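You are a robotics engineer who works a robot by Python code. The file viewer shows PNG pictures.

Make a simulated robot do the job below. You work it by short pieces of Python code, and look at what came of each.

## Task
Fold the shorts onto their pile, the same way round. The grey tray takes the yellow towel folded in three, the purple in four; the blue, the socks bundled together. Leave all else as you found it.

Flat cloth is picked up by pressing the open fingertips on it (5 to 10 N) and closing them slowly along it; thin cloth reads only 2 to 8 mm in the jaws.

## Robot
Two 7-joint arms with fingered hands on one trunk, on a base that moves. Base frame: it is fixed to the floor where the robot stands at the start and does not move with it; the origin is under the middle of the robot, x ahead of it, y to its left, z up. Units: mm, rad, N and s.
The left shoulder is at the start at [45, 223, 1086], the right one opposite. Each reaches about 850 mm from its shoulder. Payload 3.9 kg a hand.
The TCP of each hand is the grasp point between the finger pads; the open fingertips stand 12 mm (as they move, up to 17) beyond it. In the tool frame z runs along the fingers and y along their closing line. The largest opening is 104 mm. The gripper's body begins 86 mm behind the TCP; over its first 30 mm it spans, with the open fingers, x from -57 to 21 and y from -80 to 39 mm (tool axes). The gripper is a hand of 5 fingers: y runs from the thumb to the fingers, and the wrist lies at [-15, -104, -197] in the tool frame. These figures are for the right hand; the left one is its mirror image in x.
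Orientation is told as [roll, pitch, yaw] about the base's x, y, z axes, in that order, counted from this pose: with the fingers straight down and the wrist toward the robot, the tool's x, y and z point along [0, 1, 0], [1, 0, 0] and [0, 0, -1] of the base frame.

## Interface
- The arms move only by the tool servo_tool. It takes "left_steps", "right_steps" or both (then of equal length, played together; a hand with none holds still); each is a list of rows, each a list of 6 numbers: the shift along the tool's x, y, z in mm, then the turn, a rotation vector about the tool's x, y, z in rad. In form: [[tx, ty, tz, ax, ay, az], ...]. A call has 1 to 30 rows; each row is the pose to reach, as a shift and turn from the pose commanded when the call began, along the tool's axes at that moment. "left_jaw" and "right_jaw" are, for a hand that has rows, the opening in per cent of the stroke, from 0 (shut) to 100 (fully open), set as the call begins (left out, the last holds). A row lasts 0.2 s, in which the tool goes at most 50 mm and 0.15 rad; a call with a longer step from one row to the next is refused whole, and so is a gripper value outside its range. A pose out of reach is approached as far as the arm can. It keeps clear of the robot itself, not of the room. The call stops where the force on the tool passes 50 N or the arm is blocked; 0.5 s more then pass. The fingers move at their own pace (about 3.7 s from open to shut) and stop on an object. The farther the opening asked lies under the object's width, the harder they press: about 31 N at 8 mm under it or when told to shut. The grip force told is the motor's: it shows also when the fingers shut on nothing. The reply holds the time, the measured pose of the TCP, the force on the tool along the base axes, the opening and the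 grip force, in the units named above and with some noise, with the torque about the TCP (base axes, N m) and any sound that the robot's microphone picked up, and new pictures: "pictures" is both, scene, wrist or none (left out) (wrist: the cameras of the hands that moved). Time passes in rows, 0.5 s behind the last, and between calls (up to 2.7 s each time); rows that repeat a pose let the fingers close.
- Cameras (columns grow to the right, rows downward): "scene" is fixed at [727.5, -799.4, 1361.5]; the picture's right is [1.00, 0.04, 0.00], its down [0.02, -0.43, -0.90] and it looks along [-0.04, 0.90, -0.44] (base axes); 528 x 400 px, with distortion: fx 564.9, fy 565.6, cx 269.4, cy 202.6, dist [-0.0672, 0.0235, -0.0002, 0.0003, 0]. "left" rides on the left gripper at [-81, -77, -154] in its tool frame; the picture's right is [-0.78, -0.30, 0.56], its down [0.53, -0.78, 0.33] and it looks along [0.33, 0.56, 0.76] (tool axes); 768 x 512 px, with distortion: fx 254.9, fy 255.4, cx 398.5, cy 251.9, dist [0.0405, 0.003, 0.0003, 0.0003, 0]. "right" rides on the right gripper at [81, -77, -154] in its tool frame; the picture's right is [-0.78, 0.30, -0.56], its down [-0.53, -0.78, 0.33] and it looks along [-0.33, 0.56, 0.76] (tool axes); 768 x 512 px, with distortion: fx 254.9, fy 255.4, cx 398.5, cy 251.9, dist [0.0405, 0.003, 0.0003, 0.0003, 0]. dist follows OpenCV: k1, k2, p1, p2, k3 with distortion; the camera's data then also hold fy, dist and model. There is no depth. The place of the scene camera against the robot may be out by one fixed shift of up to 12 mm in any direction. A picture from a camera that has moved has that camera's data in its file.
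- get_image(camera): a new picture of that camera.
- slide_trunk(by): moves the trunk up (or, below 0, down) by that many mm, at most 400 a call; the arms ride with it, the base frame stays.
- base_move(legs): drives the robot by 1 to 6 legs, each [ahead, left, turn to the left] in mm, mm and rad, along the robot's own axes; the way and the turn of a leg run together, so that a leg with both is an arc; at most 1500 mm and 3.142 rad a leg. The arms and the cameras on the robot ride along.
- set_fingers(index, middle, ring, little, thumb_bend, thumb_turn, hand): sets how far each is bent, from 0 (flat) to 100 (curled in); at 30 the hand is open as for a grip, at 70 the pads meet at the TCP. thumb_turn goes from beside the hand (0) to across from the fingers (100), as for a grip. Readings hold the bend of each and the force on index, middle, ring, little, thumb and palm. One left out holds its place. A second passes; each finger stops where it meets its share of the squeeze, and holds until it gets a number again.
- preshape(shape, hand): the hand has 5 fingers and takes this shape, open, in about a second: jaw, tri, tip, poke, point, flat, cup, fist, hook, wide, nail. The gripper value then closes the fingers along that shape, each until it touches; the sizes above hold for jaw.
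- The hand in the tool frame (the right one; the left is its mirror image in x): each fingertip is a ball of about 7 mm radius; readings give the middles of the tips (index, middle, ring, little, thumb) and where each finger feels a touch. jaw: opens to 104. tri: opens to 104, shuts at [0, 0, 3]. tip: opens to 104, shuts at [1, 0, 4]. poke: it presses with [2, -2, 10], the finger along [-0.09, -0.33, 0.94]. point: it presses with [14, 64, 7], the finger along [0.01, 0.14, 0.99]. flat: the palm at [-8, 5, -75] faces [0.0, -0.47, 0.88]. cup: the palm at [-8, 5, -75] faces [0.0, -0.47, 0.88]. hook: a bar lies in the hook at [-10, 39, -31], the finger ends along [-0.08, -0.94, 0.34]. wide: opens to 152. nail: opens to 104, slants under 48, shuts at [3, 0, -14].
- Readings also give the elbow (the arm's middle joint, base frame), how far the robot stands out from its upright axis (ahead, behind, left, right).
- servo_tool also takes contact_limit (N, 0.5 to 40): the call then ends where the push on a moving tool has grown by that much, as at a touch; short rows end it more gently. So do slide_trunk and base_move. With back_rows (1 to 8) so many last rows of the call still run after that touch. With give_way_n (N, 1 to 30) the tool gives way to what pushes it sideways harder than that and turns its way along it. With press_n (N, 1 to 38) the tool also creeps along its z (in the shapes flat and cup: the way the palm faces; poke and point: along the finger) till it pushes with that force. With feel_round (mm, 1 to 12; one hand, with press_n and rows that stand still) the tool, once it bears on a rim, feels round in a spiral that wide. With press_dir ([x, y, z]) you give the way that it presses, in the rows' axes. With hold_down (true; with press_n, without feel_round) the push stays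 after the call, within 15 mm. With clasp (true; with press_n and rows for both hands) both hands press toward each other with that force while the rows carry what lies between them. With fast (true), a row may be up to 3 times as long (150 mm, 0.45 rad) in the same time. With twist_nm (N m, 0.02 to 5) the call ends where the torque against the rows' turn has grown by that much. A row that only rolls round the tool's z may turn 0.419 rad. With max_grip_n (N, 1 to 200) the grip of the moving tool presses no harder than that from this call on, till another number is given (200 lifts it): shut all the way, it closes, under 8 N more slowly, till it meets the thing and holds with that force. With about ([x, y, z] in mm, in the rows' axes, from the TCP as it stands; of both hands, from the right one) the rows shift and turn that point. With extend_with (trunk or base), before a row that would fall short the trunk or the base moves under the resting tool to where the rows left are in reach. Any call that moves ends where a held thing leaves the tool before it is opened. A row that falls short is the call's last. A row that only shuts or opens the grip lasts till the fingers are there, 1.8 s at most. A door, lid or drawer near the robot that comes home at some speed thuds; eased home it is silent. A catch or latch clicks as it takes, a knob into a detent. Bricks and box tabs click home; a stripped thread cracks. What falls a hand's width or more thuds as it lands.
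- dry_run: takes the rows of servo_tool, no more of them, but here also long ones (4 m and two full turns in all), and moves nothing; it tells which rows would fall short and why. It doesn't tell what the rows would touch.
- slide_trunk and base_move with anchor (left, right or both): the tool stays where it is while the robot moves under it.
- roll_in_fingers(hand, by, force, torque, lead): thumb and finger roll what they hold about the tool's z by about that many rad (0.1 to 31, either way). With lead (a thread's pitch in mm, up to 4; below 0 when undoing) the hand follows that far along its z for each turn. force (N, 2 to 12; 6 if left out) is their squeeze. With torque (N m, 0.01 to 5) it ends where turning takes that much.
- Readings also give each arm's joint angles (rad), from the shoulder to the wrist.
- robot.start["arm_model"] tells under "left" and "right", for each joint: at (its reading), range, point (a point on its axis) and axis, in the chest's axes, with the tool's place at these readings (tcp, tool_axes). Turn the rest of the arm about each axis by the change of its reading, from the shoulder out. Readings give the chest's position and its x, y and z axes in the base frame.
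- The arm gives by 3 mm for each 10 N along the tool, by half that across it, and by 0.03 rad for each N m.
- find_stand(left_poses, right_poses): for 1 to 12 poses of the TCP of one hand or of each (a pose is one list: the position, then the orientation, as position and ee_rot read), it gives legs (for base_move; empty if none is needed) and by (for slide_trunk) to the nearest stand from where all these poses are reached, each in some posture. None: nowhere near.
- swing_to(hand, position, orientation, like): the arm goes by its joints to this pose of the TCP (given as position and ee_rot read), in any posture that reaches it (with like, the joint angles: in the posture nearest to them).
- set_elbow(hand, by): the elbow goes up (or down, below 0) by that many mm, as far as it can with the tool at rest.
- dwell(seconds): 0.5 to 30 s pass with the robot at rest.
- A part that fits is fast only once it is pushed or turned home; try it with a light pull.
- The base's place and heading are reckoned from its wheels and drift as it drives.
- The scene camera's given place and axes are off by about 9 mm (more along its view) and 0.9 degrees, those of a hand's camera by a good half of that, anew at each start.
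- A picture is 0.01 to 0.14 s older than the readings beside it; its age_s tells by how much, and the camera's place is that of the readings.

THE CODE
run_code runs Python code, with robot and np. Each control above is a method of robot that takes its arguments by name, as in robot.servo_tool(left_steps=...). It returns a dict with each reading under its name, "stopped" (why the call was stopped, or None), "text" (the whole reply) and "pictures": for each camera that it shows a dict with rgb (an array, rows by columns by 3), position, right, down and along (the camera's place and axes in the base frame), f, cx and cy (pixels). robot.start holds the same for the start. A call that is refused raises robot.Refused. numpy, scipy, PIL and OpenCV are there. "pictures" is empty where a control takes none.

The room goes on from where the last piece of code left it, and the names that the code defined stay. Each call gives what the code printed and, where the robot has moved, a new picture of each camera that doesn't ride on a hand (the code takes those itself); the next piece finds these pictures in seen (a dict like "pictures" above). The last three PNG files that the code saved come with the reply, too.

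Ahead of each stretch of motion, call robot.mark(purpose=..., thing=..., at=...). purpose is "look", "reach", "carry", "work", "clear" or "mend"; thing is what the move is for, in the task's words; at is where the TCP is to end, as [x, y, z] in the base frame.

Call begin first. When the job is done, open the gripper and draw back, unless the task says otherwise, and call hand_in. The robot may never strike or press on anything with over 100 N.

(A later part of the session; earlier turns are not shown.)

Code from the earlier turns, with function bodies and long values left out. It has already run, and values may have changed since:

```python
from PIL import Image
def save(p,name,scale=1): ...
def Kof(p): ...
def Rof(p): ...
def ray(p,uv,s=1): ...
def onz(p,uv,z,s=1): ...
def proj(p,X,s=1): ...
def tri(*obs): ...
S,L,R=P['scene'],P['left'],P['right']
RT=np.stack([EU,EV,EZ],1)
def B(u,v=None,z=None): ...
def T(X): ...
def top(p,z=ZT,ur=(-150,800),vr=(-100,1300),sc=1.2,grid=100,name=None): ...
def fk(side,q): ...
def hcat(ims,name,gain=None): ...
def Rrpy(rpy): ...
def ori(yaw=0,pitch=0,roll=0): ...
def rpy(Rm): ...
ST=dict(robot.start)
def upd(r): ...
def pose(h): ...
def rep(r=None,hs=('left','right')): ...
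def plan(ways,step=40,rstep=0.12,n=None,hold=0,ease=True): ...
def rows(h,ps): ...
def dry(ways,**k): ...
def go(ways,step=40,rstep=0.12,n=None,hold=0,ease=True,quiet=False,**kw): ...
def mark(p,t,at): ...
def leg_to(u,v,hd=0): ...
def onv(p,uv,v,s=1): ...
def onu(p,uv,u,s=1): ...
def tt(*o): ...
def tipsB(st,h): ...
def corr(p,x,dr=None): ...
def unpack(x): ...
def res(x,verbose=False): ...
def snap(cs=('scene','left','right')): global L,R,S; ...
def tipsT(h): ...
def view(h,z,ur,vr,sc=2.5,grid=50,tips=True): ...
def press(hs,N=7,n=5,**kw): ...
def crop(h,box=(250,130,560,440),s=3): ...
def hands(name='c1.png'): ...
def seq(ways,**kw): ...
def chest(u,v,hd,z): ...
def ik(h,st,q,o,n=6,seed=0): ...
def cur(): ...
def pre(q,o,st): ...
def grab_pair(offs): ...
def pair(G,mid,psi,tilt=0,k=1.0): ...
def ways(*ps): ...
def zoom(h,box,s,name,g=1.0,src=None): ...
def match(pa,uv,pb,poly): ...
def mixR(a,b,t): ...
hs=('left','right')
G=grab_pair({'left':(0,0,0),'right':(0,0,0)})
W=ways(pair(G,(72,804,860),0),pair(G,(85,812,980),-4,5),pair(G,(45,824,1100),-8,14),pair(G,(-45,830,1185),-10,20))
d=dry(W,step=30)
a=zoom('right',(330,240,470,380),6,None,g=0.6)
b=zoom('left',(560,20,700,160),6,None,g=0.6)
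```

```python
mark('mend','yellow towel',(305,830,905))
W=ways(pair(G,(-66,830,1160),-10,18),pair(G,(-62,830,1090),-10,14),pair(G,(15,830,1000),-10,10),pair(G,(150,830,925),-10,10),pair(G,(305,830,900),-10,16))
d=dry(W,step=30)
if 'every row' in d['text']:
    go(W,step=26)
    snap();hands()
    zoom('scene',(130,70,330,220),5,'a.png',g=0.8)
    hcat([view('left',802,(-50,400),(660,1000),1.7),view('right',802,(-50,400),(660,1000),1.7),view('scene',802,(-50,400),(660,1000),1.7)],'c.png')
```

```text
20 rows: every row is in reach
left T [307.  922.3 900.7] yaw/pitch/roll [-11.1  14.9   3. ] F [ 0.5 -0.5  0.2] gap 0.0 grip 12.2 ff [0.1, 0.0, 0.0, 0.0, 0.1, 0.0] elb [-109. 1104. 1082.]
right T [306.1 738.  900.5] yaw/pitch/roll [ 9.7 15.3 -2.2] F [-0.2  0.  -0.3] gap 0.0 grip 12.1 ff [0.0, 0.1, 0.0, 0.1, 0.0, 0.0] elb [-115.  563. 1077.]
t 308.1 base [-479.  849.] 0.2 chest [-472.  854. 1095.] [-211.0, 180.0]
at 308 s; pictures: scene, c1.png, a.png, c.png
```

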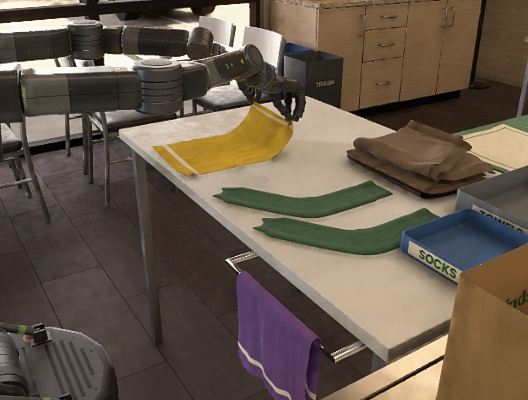

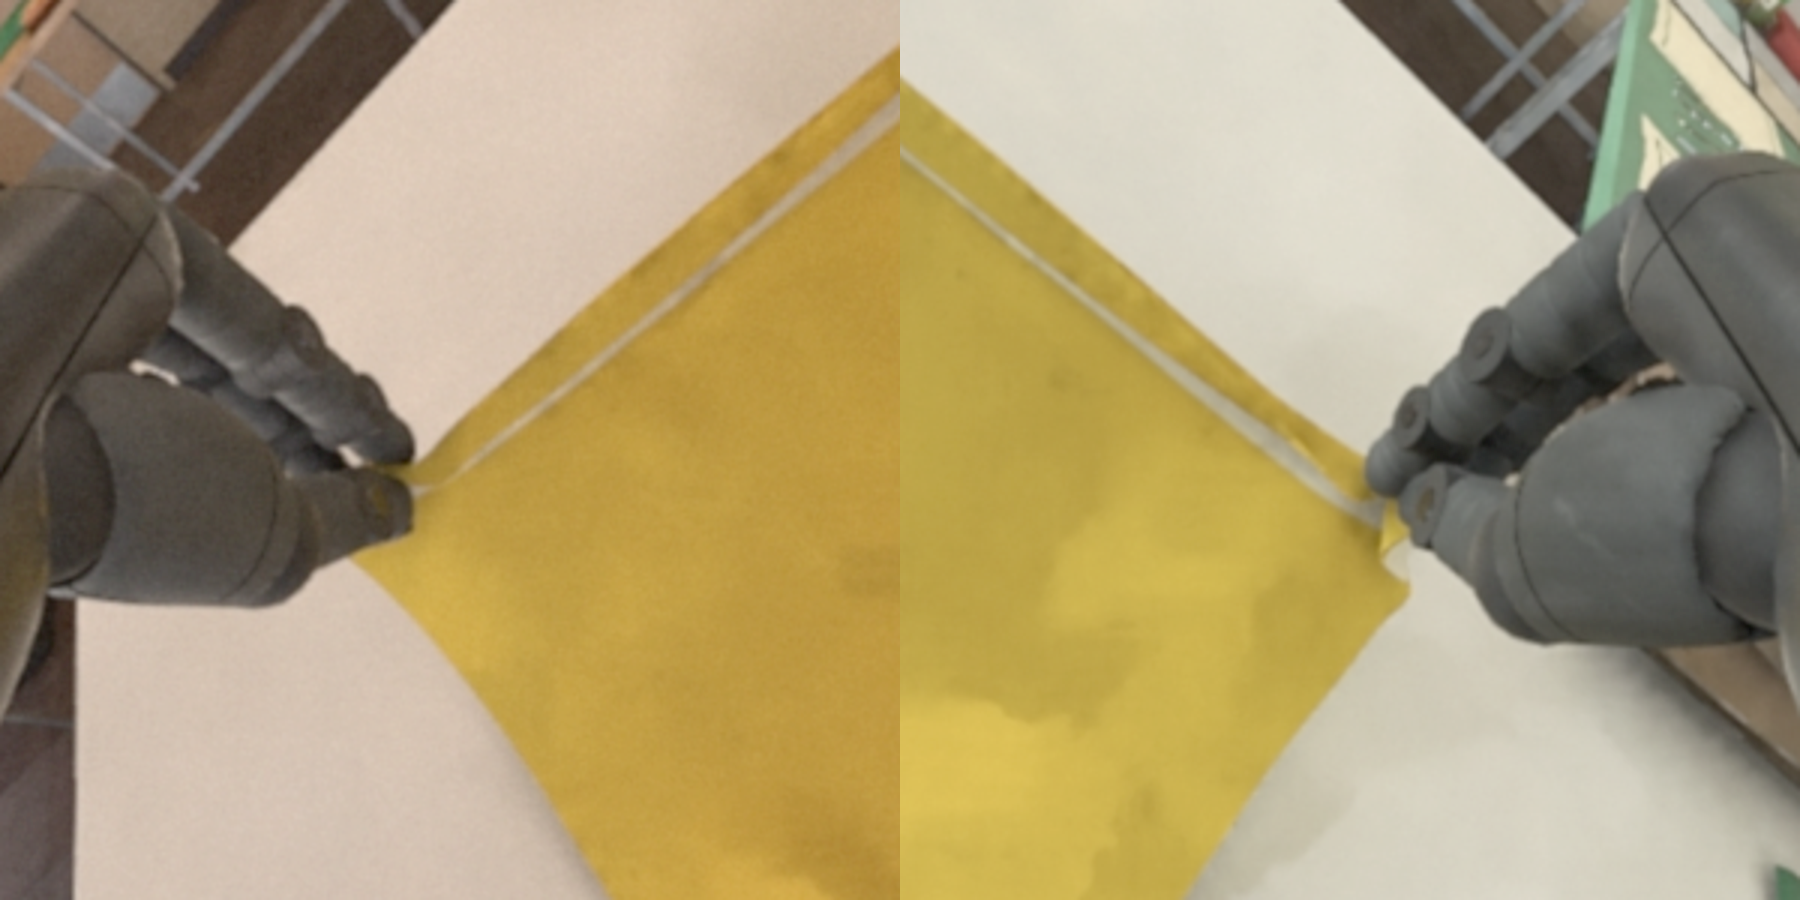

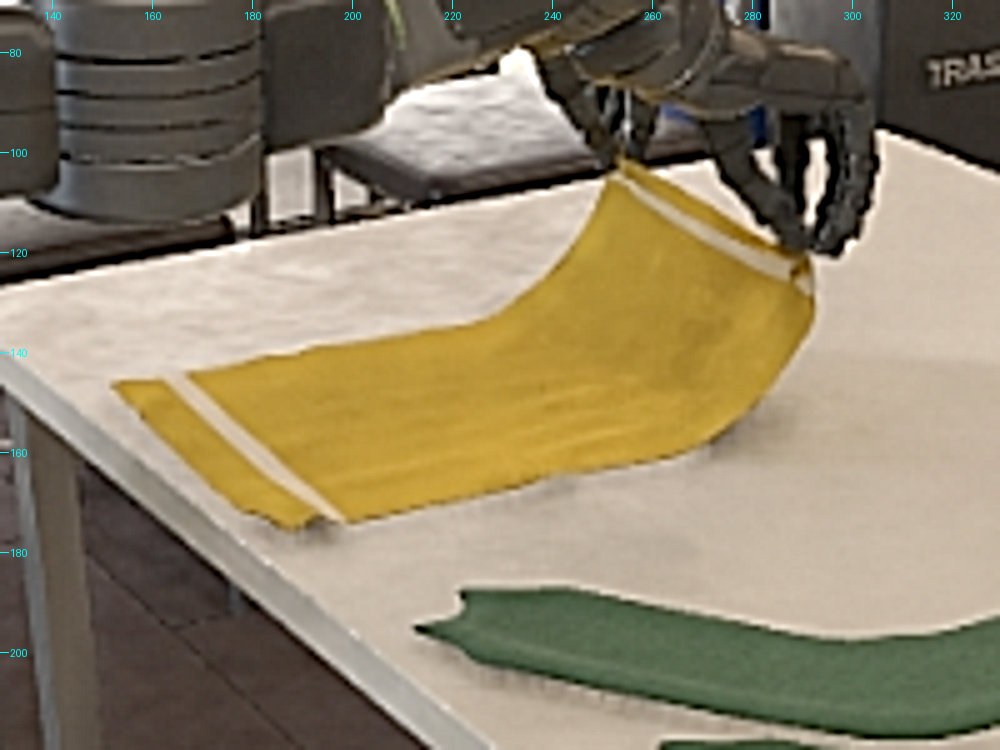

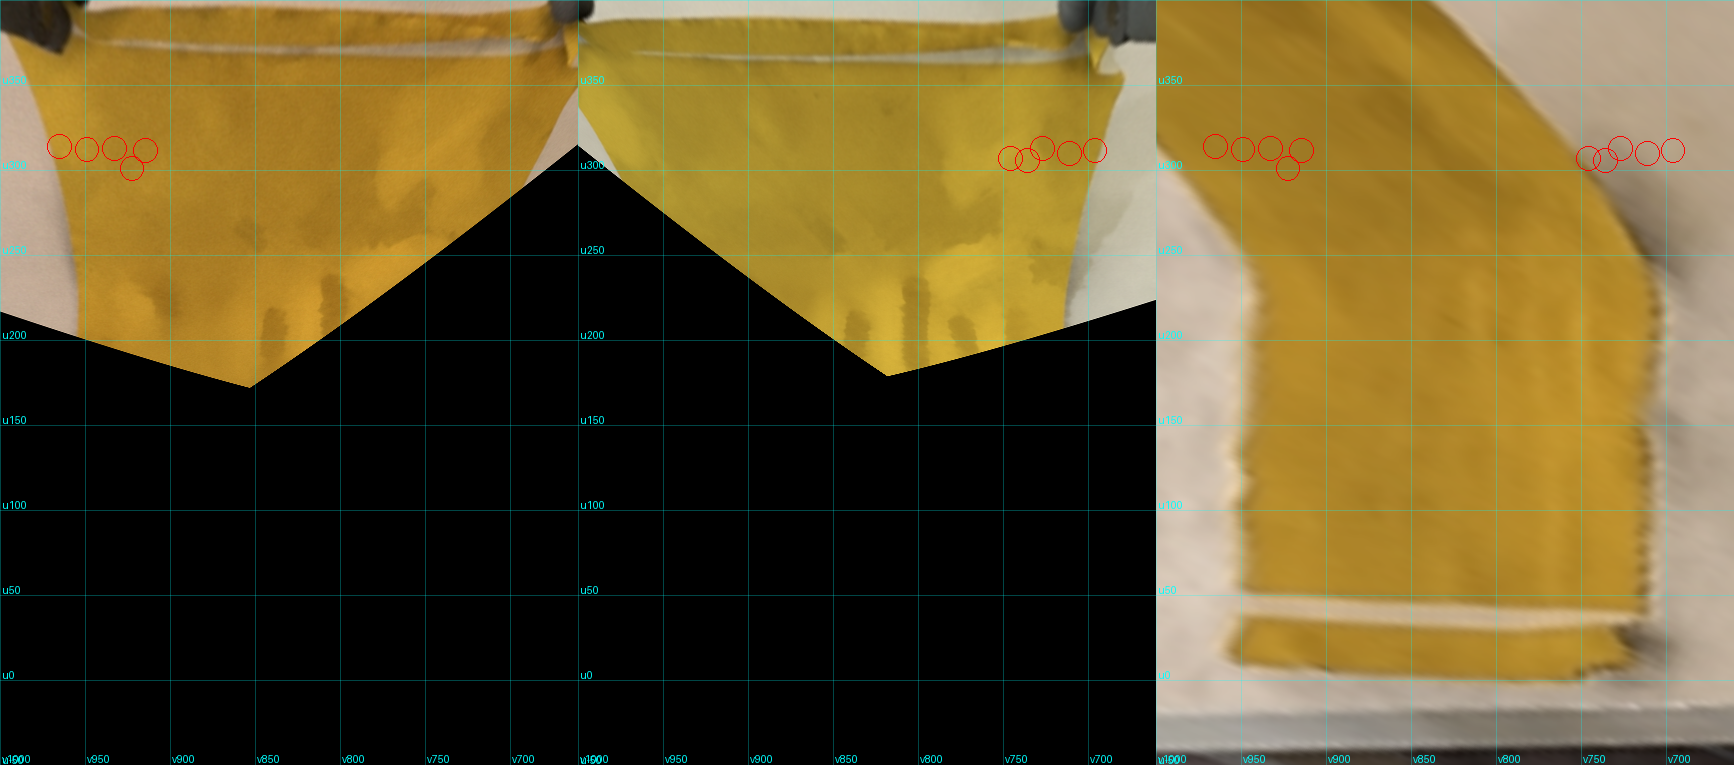

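```python
mark('work','yellow towel',(150,835,828))
W=ways(pair(G,(252,832,899),-10,12),pair(G,(202,834,882),-11,9),pair(G,(168,835,852),-12,6),pair(G,(152,835,830),-13,4))
go(W,step=16)
snap();hands()
zoom('scene',(130,90,310,200),6,'a.png',g=0.8)
hcat([view('left',804,(-30,300),(680,1000),1.9),view('right',804,(-30,300),(680,1000),1.9),view('scene',804,(-30,300),(680,1000),1.9)],'c.png')
```

```text
left T [155.9 926.2 830.2] yaw/pitch/roll [-13.6   3.1   0.9] F [ 0.3 -0.3  0.4] gap 0.0 grip 12.2 ff [0.1, 0.0, 0.0, 0.0, 0.1, 0.0] elb [-135. 1205. 1072.]
right T [146.4 742.8 829.2] yaw/pitch/roll [ 6.4  3.9 -0.5] F [0.  0.  0.1] gap 0.0 grip 11.7 ff [0.0, 0.0, 0.0, 0.1, 0.1, 0.1] elb [-150.  475. 1060.]
t 312.1 base [-479.  849.] 0.2 chest [-473.  854. 1096.] [-211.0, 180.0]
at 312 s; pictures: scene, c1.png, a.png, c.png
```

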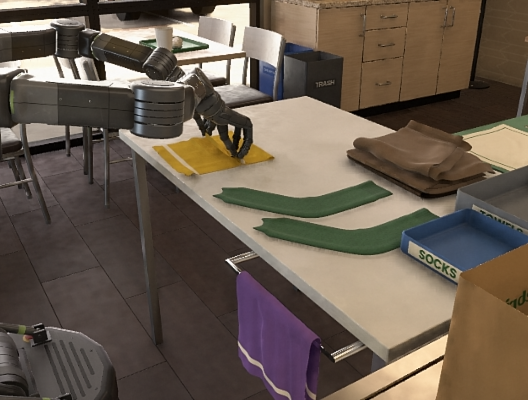

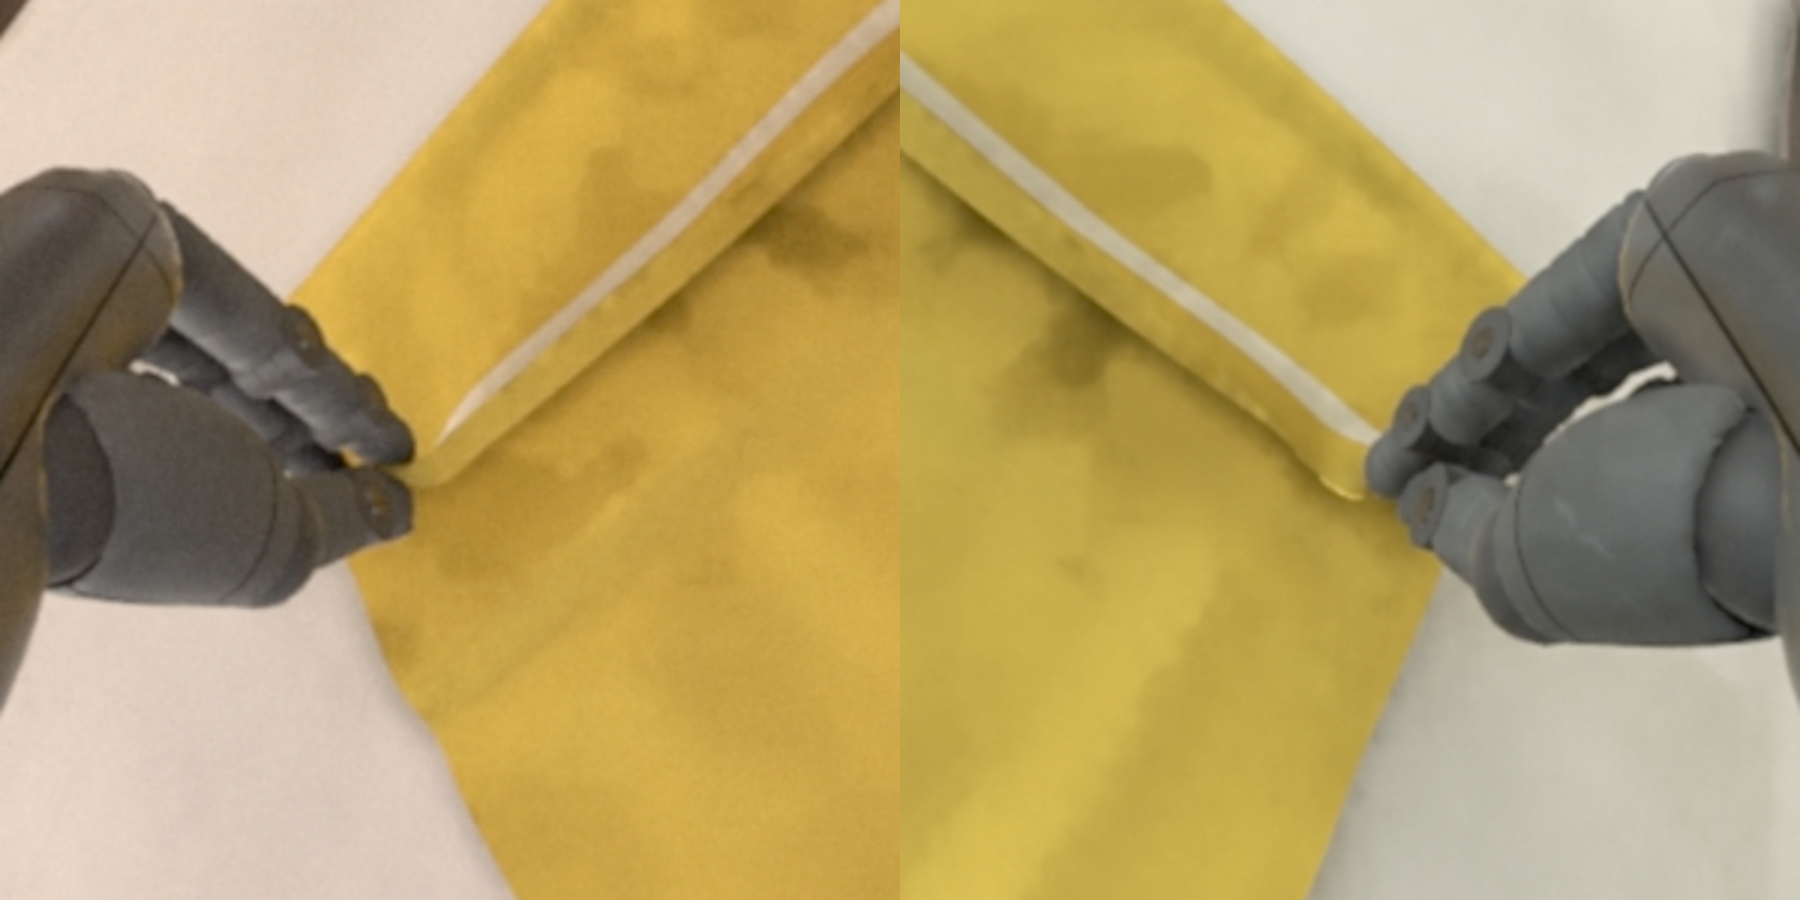

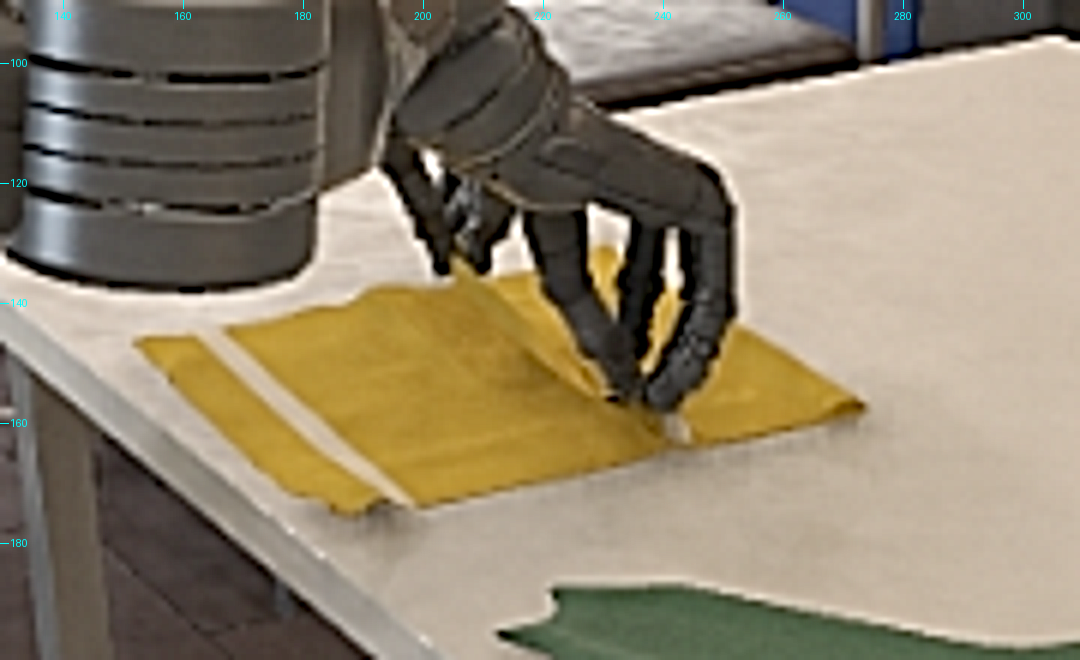

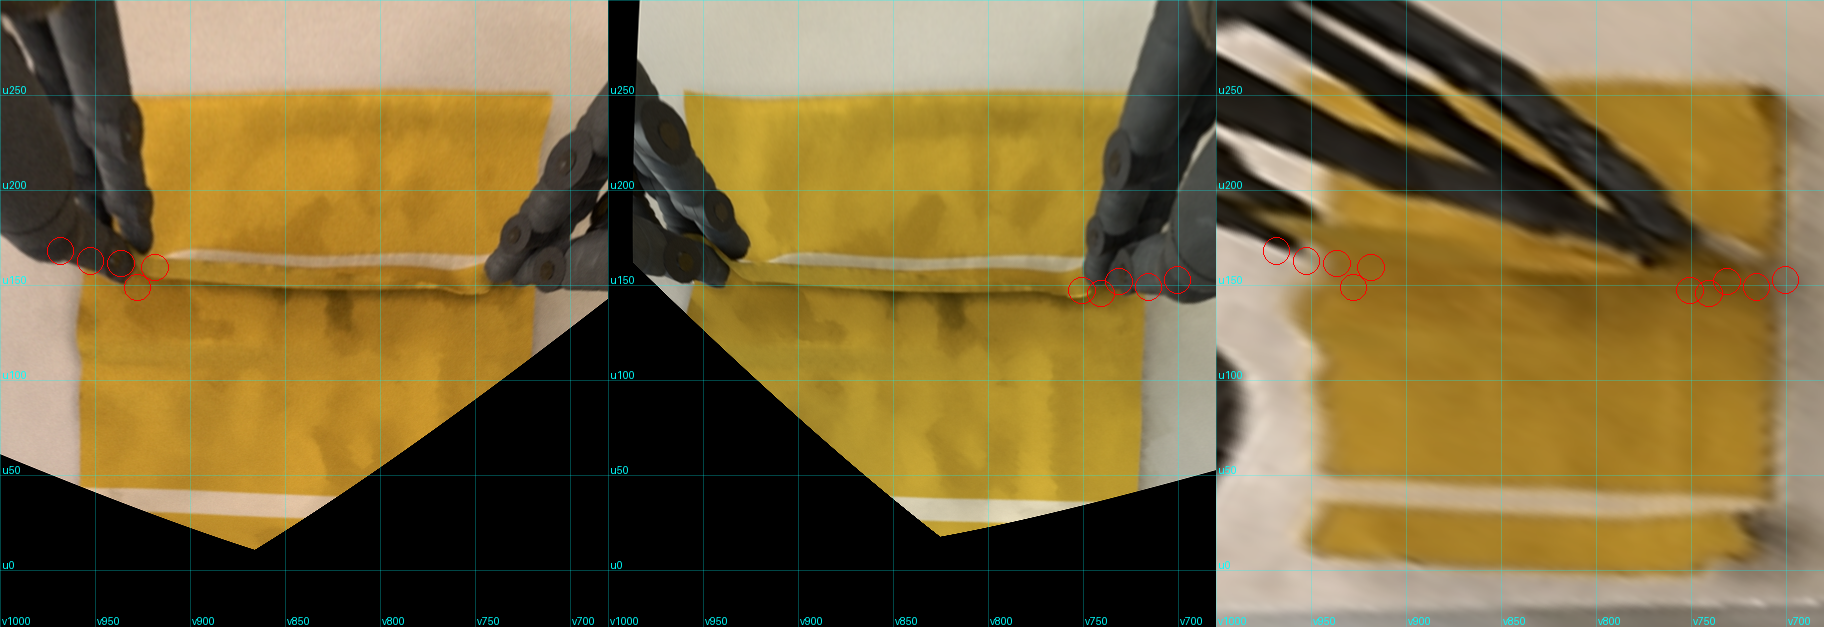

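```python
mark('work','yellow towel',(147,835,822))
p1=pair(G,(141,835,830),-12,-10);p2=pair(G,(147,835,822),-12,-12)
seq({h:[(*p1[h],3),(*p2[h],2)] for h in hs})
mark('clear','yellow towel',(147,835,824))
p3=pair(G,(149,835,824),-12,-10)
seq({h:[(*p3[h],3),(*p3[h],4)] for h in hs},left_jaw=40,right_jaw=40)
snap();hands()
zoom('scene',(130,90,310,200),6,'a.png',g=0.8)
hcat([view('left',804,(-30,300),(680,1000),2.8),view('right',804,(-30,300),(680,1000),2.8)],'c.png')
```

```text
left T [149.8 927.2 821.3] yaw/pitch/roll [-13.2 -12.2  -2.5] F [-0.  -0.2  0.5] gap 0.0 grip 11.8 ff [0.1, 0.0, 0.0, 0.0, 0.0, 0.0] elb [-123. 1173. 1074.]
right T [144.2 743.9 822.9] yaw/pitch/roll [  7.6 -12.4   2. ] F [-0.3  0.1  0.1] gap 0.0 grip 11.9 ff [0.1, 0.0, 0.1, 0.1, 0.0, 0.0] elb [-134.  506. 1069.]
t 313.5 base [-479.  849.] 0.2 chest [-473.  854. 1096.] [-211.0, 180.0]
left T [153.  926.6 823.4] yaw/pitch/roll [-13.3 -10.5  -2.6] F [-0.1  0.1  0.3] gap 40.3 grip 0.2 ff [0.0, 0.1, 0.1, 0.0, 0.0, 0.0] elb [-124. 1177. 1075.]
right T [145.7 743.1 824.1] yaw/pitch/roll [  7.4 -10.5   1.8] F [-0.2  0.   0. ] gap 40.0 grip 0.0 ff [0.1, 0.1, 0.0, 0.0, 0.0, 0.1] elb [-135.  502. 1069.]
t 315.0 base [-479.  849.] 0.2 chest [-473.  854. 1096.] [-211.0, 180.0]
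at 315 s; pictures: scene, c1.png, a.png, c.png
```

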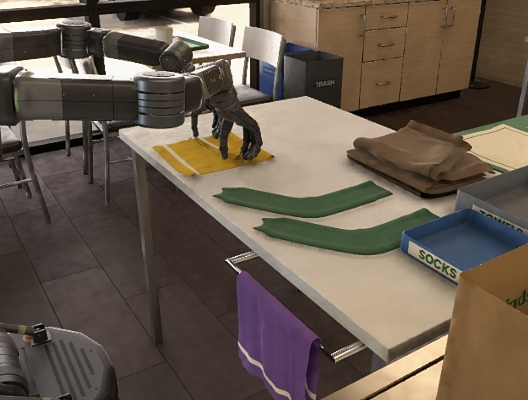

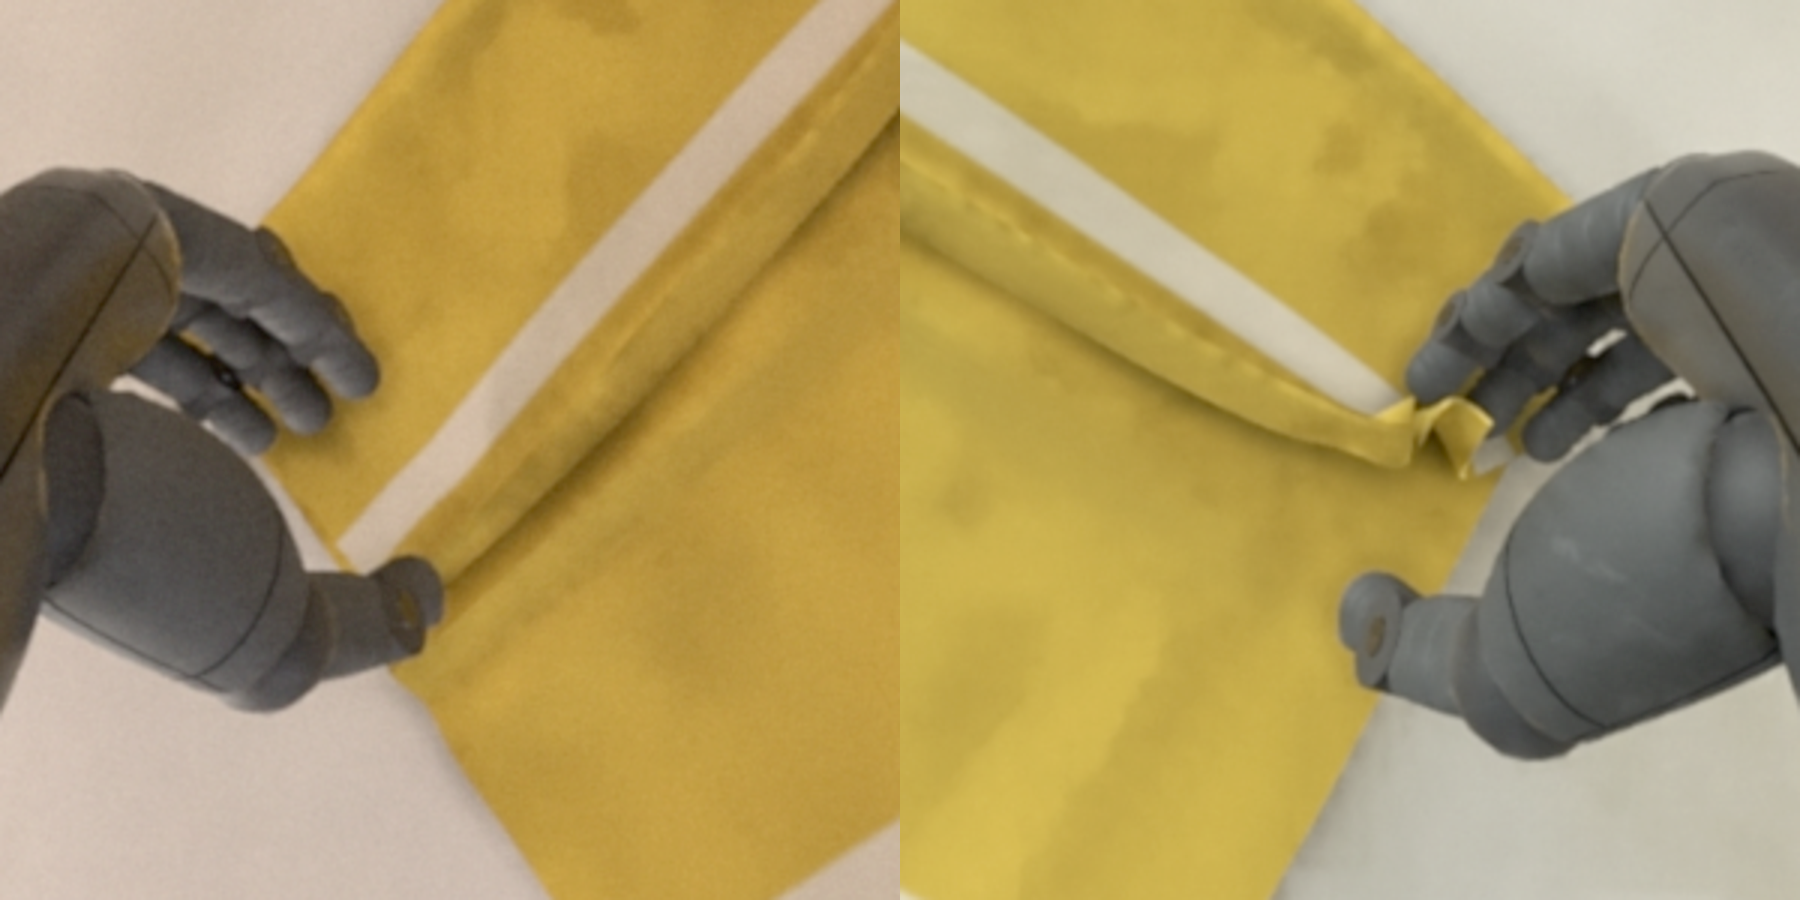

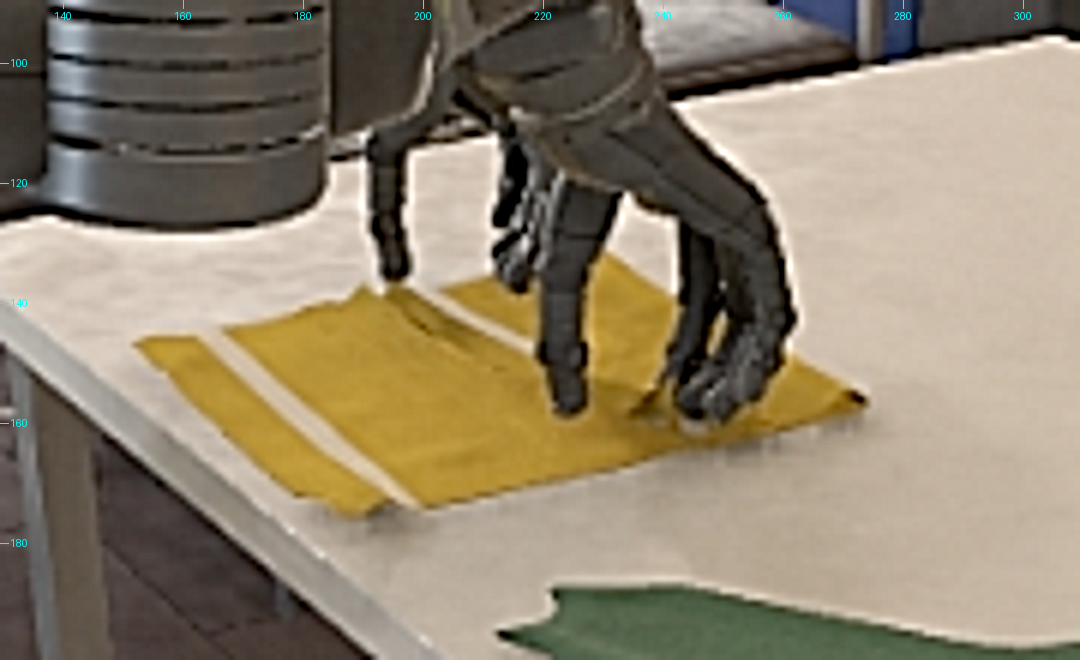

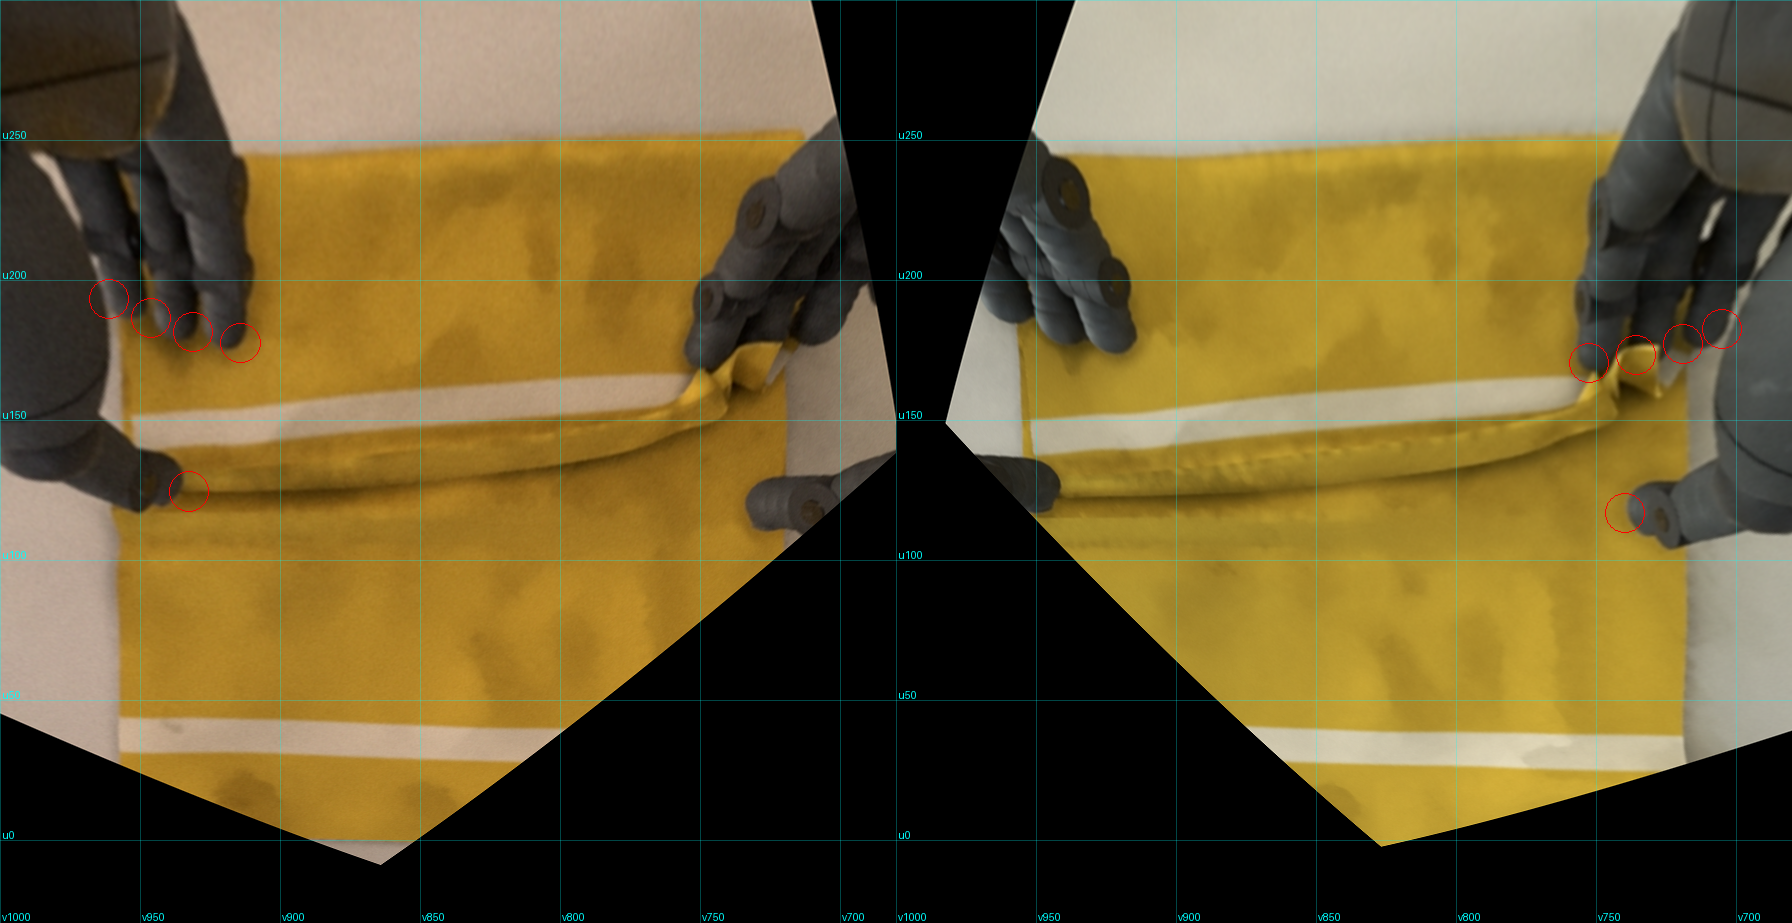

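```python
print({k:v for k,v in ST.items() if 'bend' in k or 'finger' in k})
mark('mend','yellow towel',(112,741,826))
pl,pr=T(pose('left')[0]),T(pose('right')[0])
seq({'right':[((112,740,826),None,4)],'left':[((pl[0]-2,pl[1],850),None,2),((120,930,870),None,2)]})
snap()
hcat([zoom('right',(330,220,470,360),6,None,g=0.7),view('left',804,(50,300),(680,1000),2.8)],'a.png')
```

```text
{'left_finger_gap': 40.3, 'left_bend': [54.0, 54.0, 54.0, 54.0, 55.0, 100.0], 'left_finger forces': [0.0, 0.1, 0.1, 0.0, 0.0, 0.0], 'left_fingertips': [[-6.4, 27.8, 3.9], [11.0, 27.9, 4.5], [26.8, 28.8, 0.4], [42.2, 30.0, -11.8], [-0.8, -29.1, 2.9]], 'right_finger_gap': 40.0, 'right_bend': [54.0, 54.0, 54.0, 54.0, 55.0, 100.0], 'right_finger forces': [0.1, 0.1, 0.0, 0.0, 0.0, 0.1], 'right_fingertips': [[5.9, 26.9, 4.3], [-11.1, 27.7, 3.9], [-28.1, 28.8, 0.2], [-42.1, 30.3, -11.8], [0.4, -29.0, 3.2]]}
right T [112.4 739.4 825.9] yaw/pitch/roll [  7.4 -10.5   1.8] F [-0.2  0.1  0.2] gap 40.0 grip 0.0 ff [0.0, 0.1, 0.0, 0.0, 0.1, 0.1] elb [-147.  477. 1070.]
left T [119.8 929.8 870.3] yaw/pitch/roll [-13.2 -10.4  -2.5] F [ 0.1 -0.3  0.4] gap 40.3 grip 0.1 ff [0.0, 0.0, 0.0, 0.1, 0.0, 0.0] elb [-133. 1204. 1102.]
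t 316.3 base [-479.  849.] 0.2 chest [-473.  854. 1095.] [-211.0, 180.0]
at 316 s; pictures: scene, a.png
```

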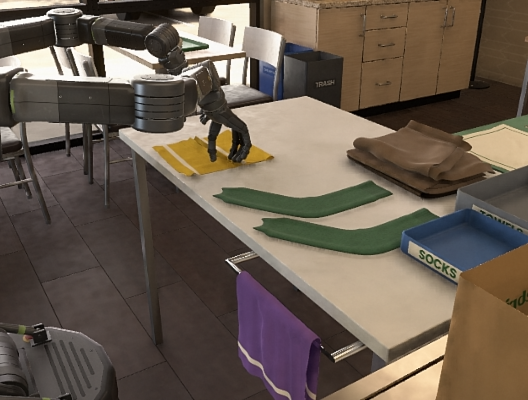

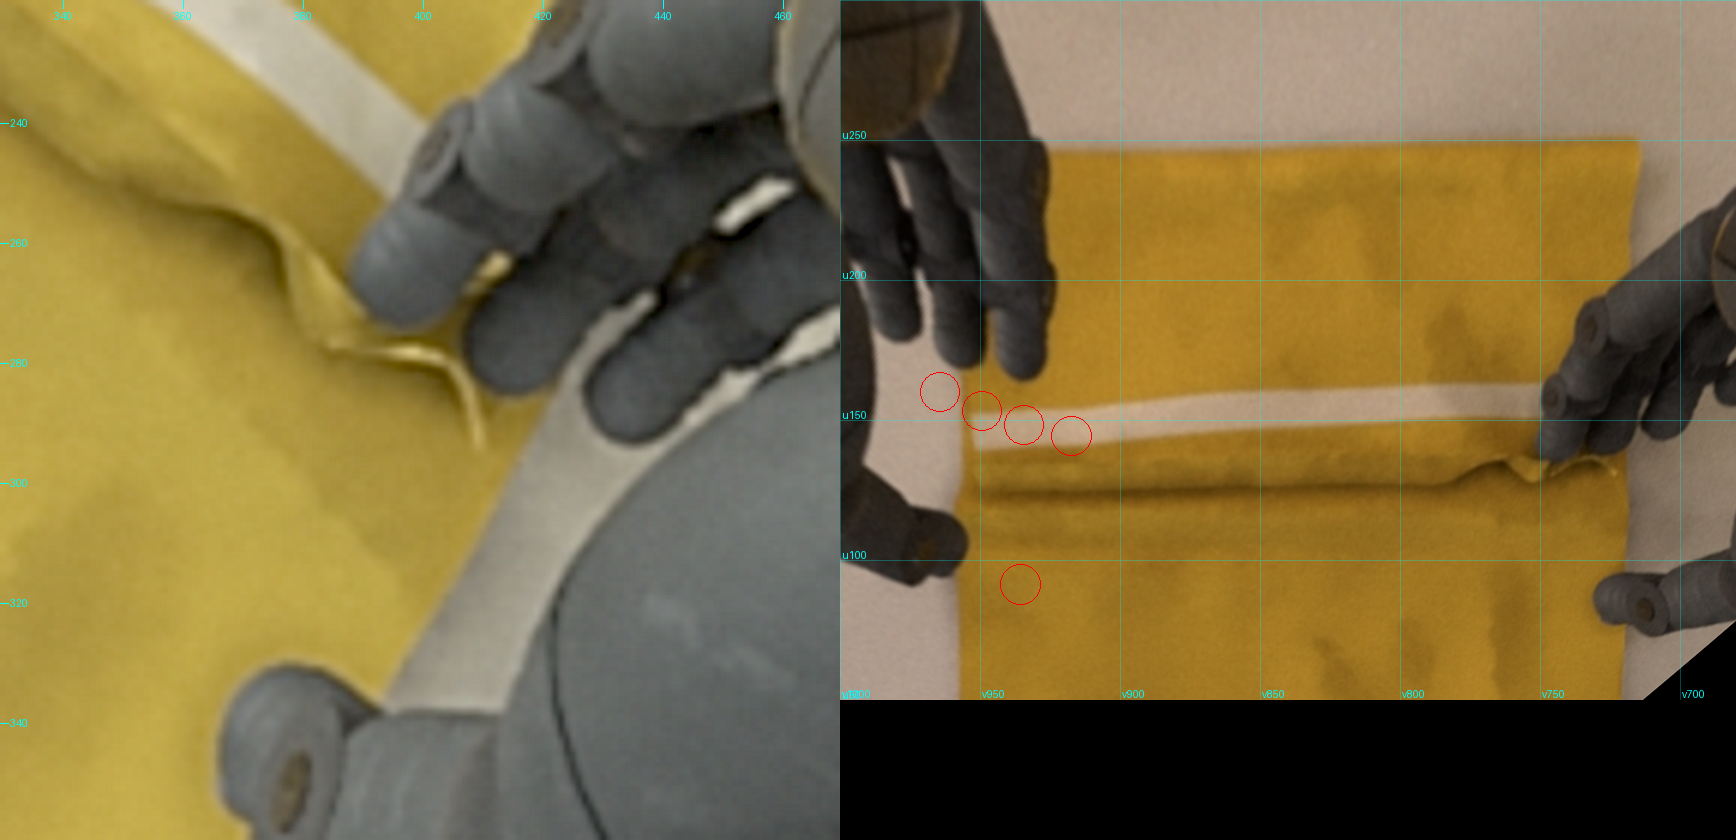

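```python
mark('reach','yellow towel',(14,838,862))
pr=T(pose('right')[0])
W={'left':[((80,930,872),ori(-12,-4,0)),((18,930,862),ori(-12,-1,0))],'right':[((pr[0]-6,pr[1],858),ori(8,-8,0)),((12,746,862),ori(8,-1,0))]}
go(W,step=24,left_jaw=34,right_jaw=34)
snap()
zoom('scene',(130,90,310,200),6,'a.png',g=0.8)
hcat([view('left',803,(-50,280),(680,1000),2.9),view('right',803,(-50,280),(680,1000),2.9)],'c.png')
hands()
```

```text
left T [ 17.7 930.3 862.1] yaw/pitch/roll [-11.9  -1.1  -0. ] F [ 0.1 -0.2  0.5] gap 36.0 grip 0.0 ff [0.1, 0.1, 0.2, 0.0, 0.1, 0.0] elb [-160. 1255. 1102.]
right T [ 12.9 746.1 862. ] yaw/pitch/roll [ 8.  -0.9 -0.2] F [ 0.  -0.1 -0.1] gap 37.1 grip 0.1 ff [0.0, 0.1, 0.1, 0.0, 0.0, 0.1] elb [-176.  430. 1086.]
t 319.1 base [-479.  849.] 0.2 chest [-473.  854. 1094.] [-211.0, 180.0]
at 319 s; pictures: scene, a.png, c.png, c1.png
```

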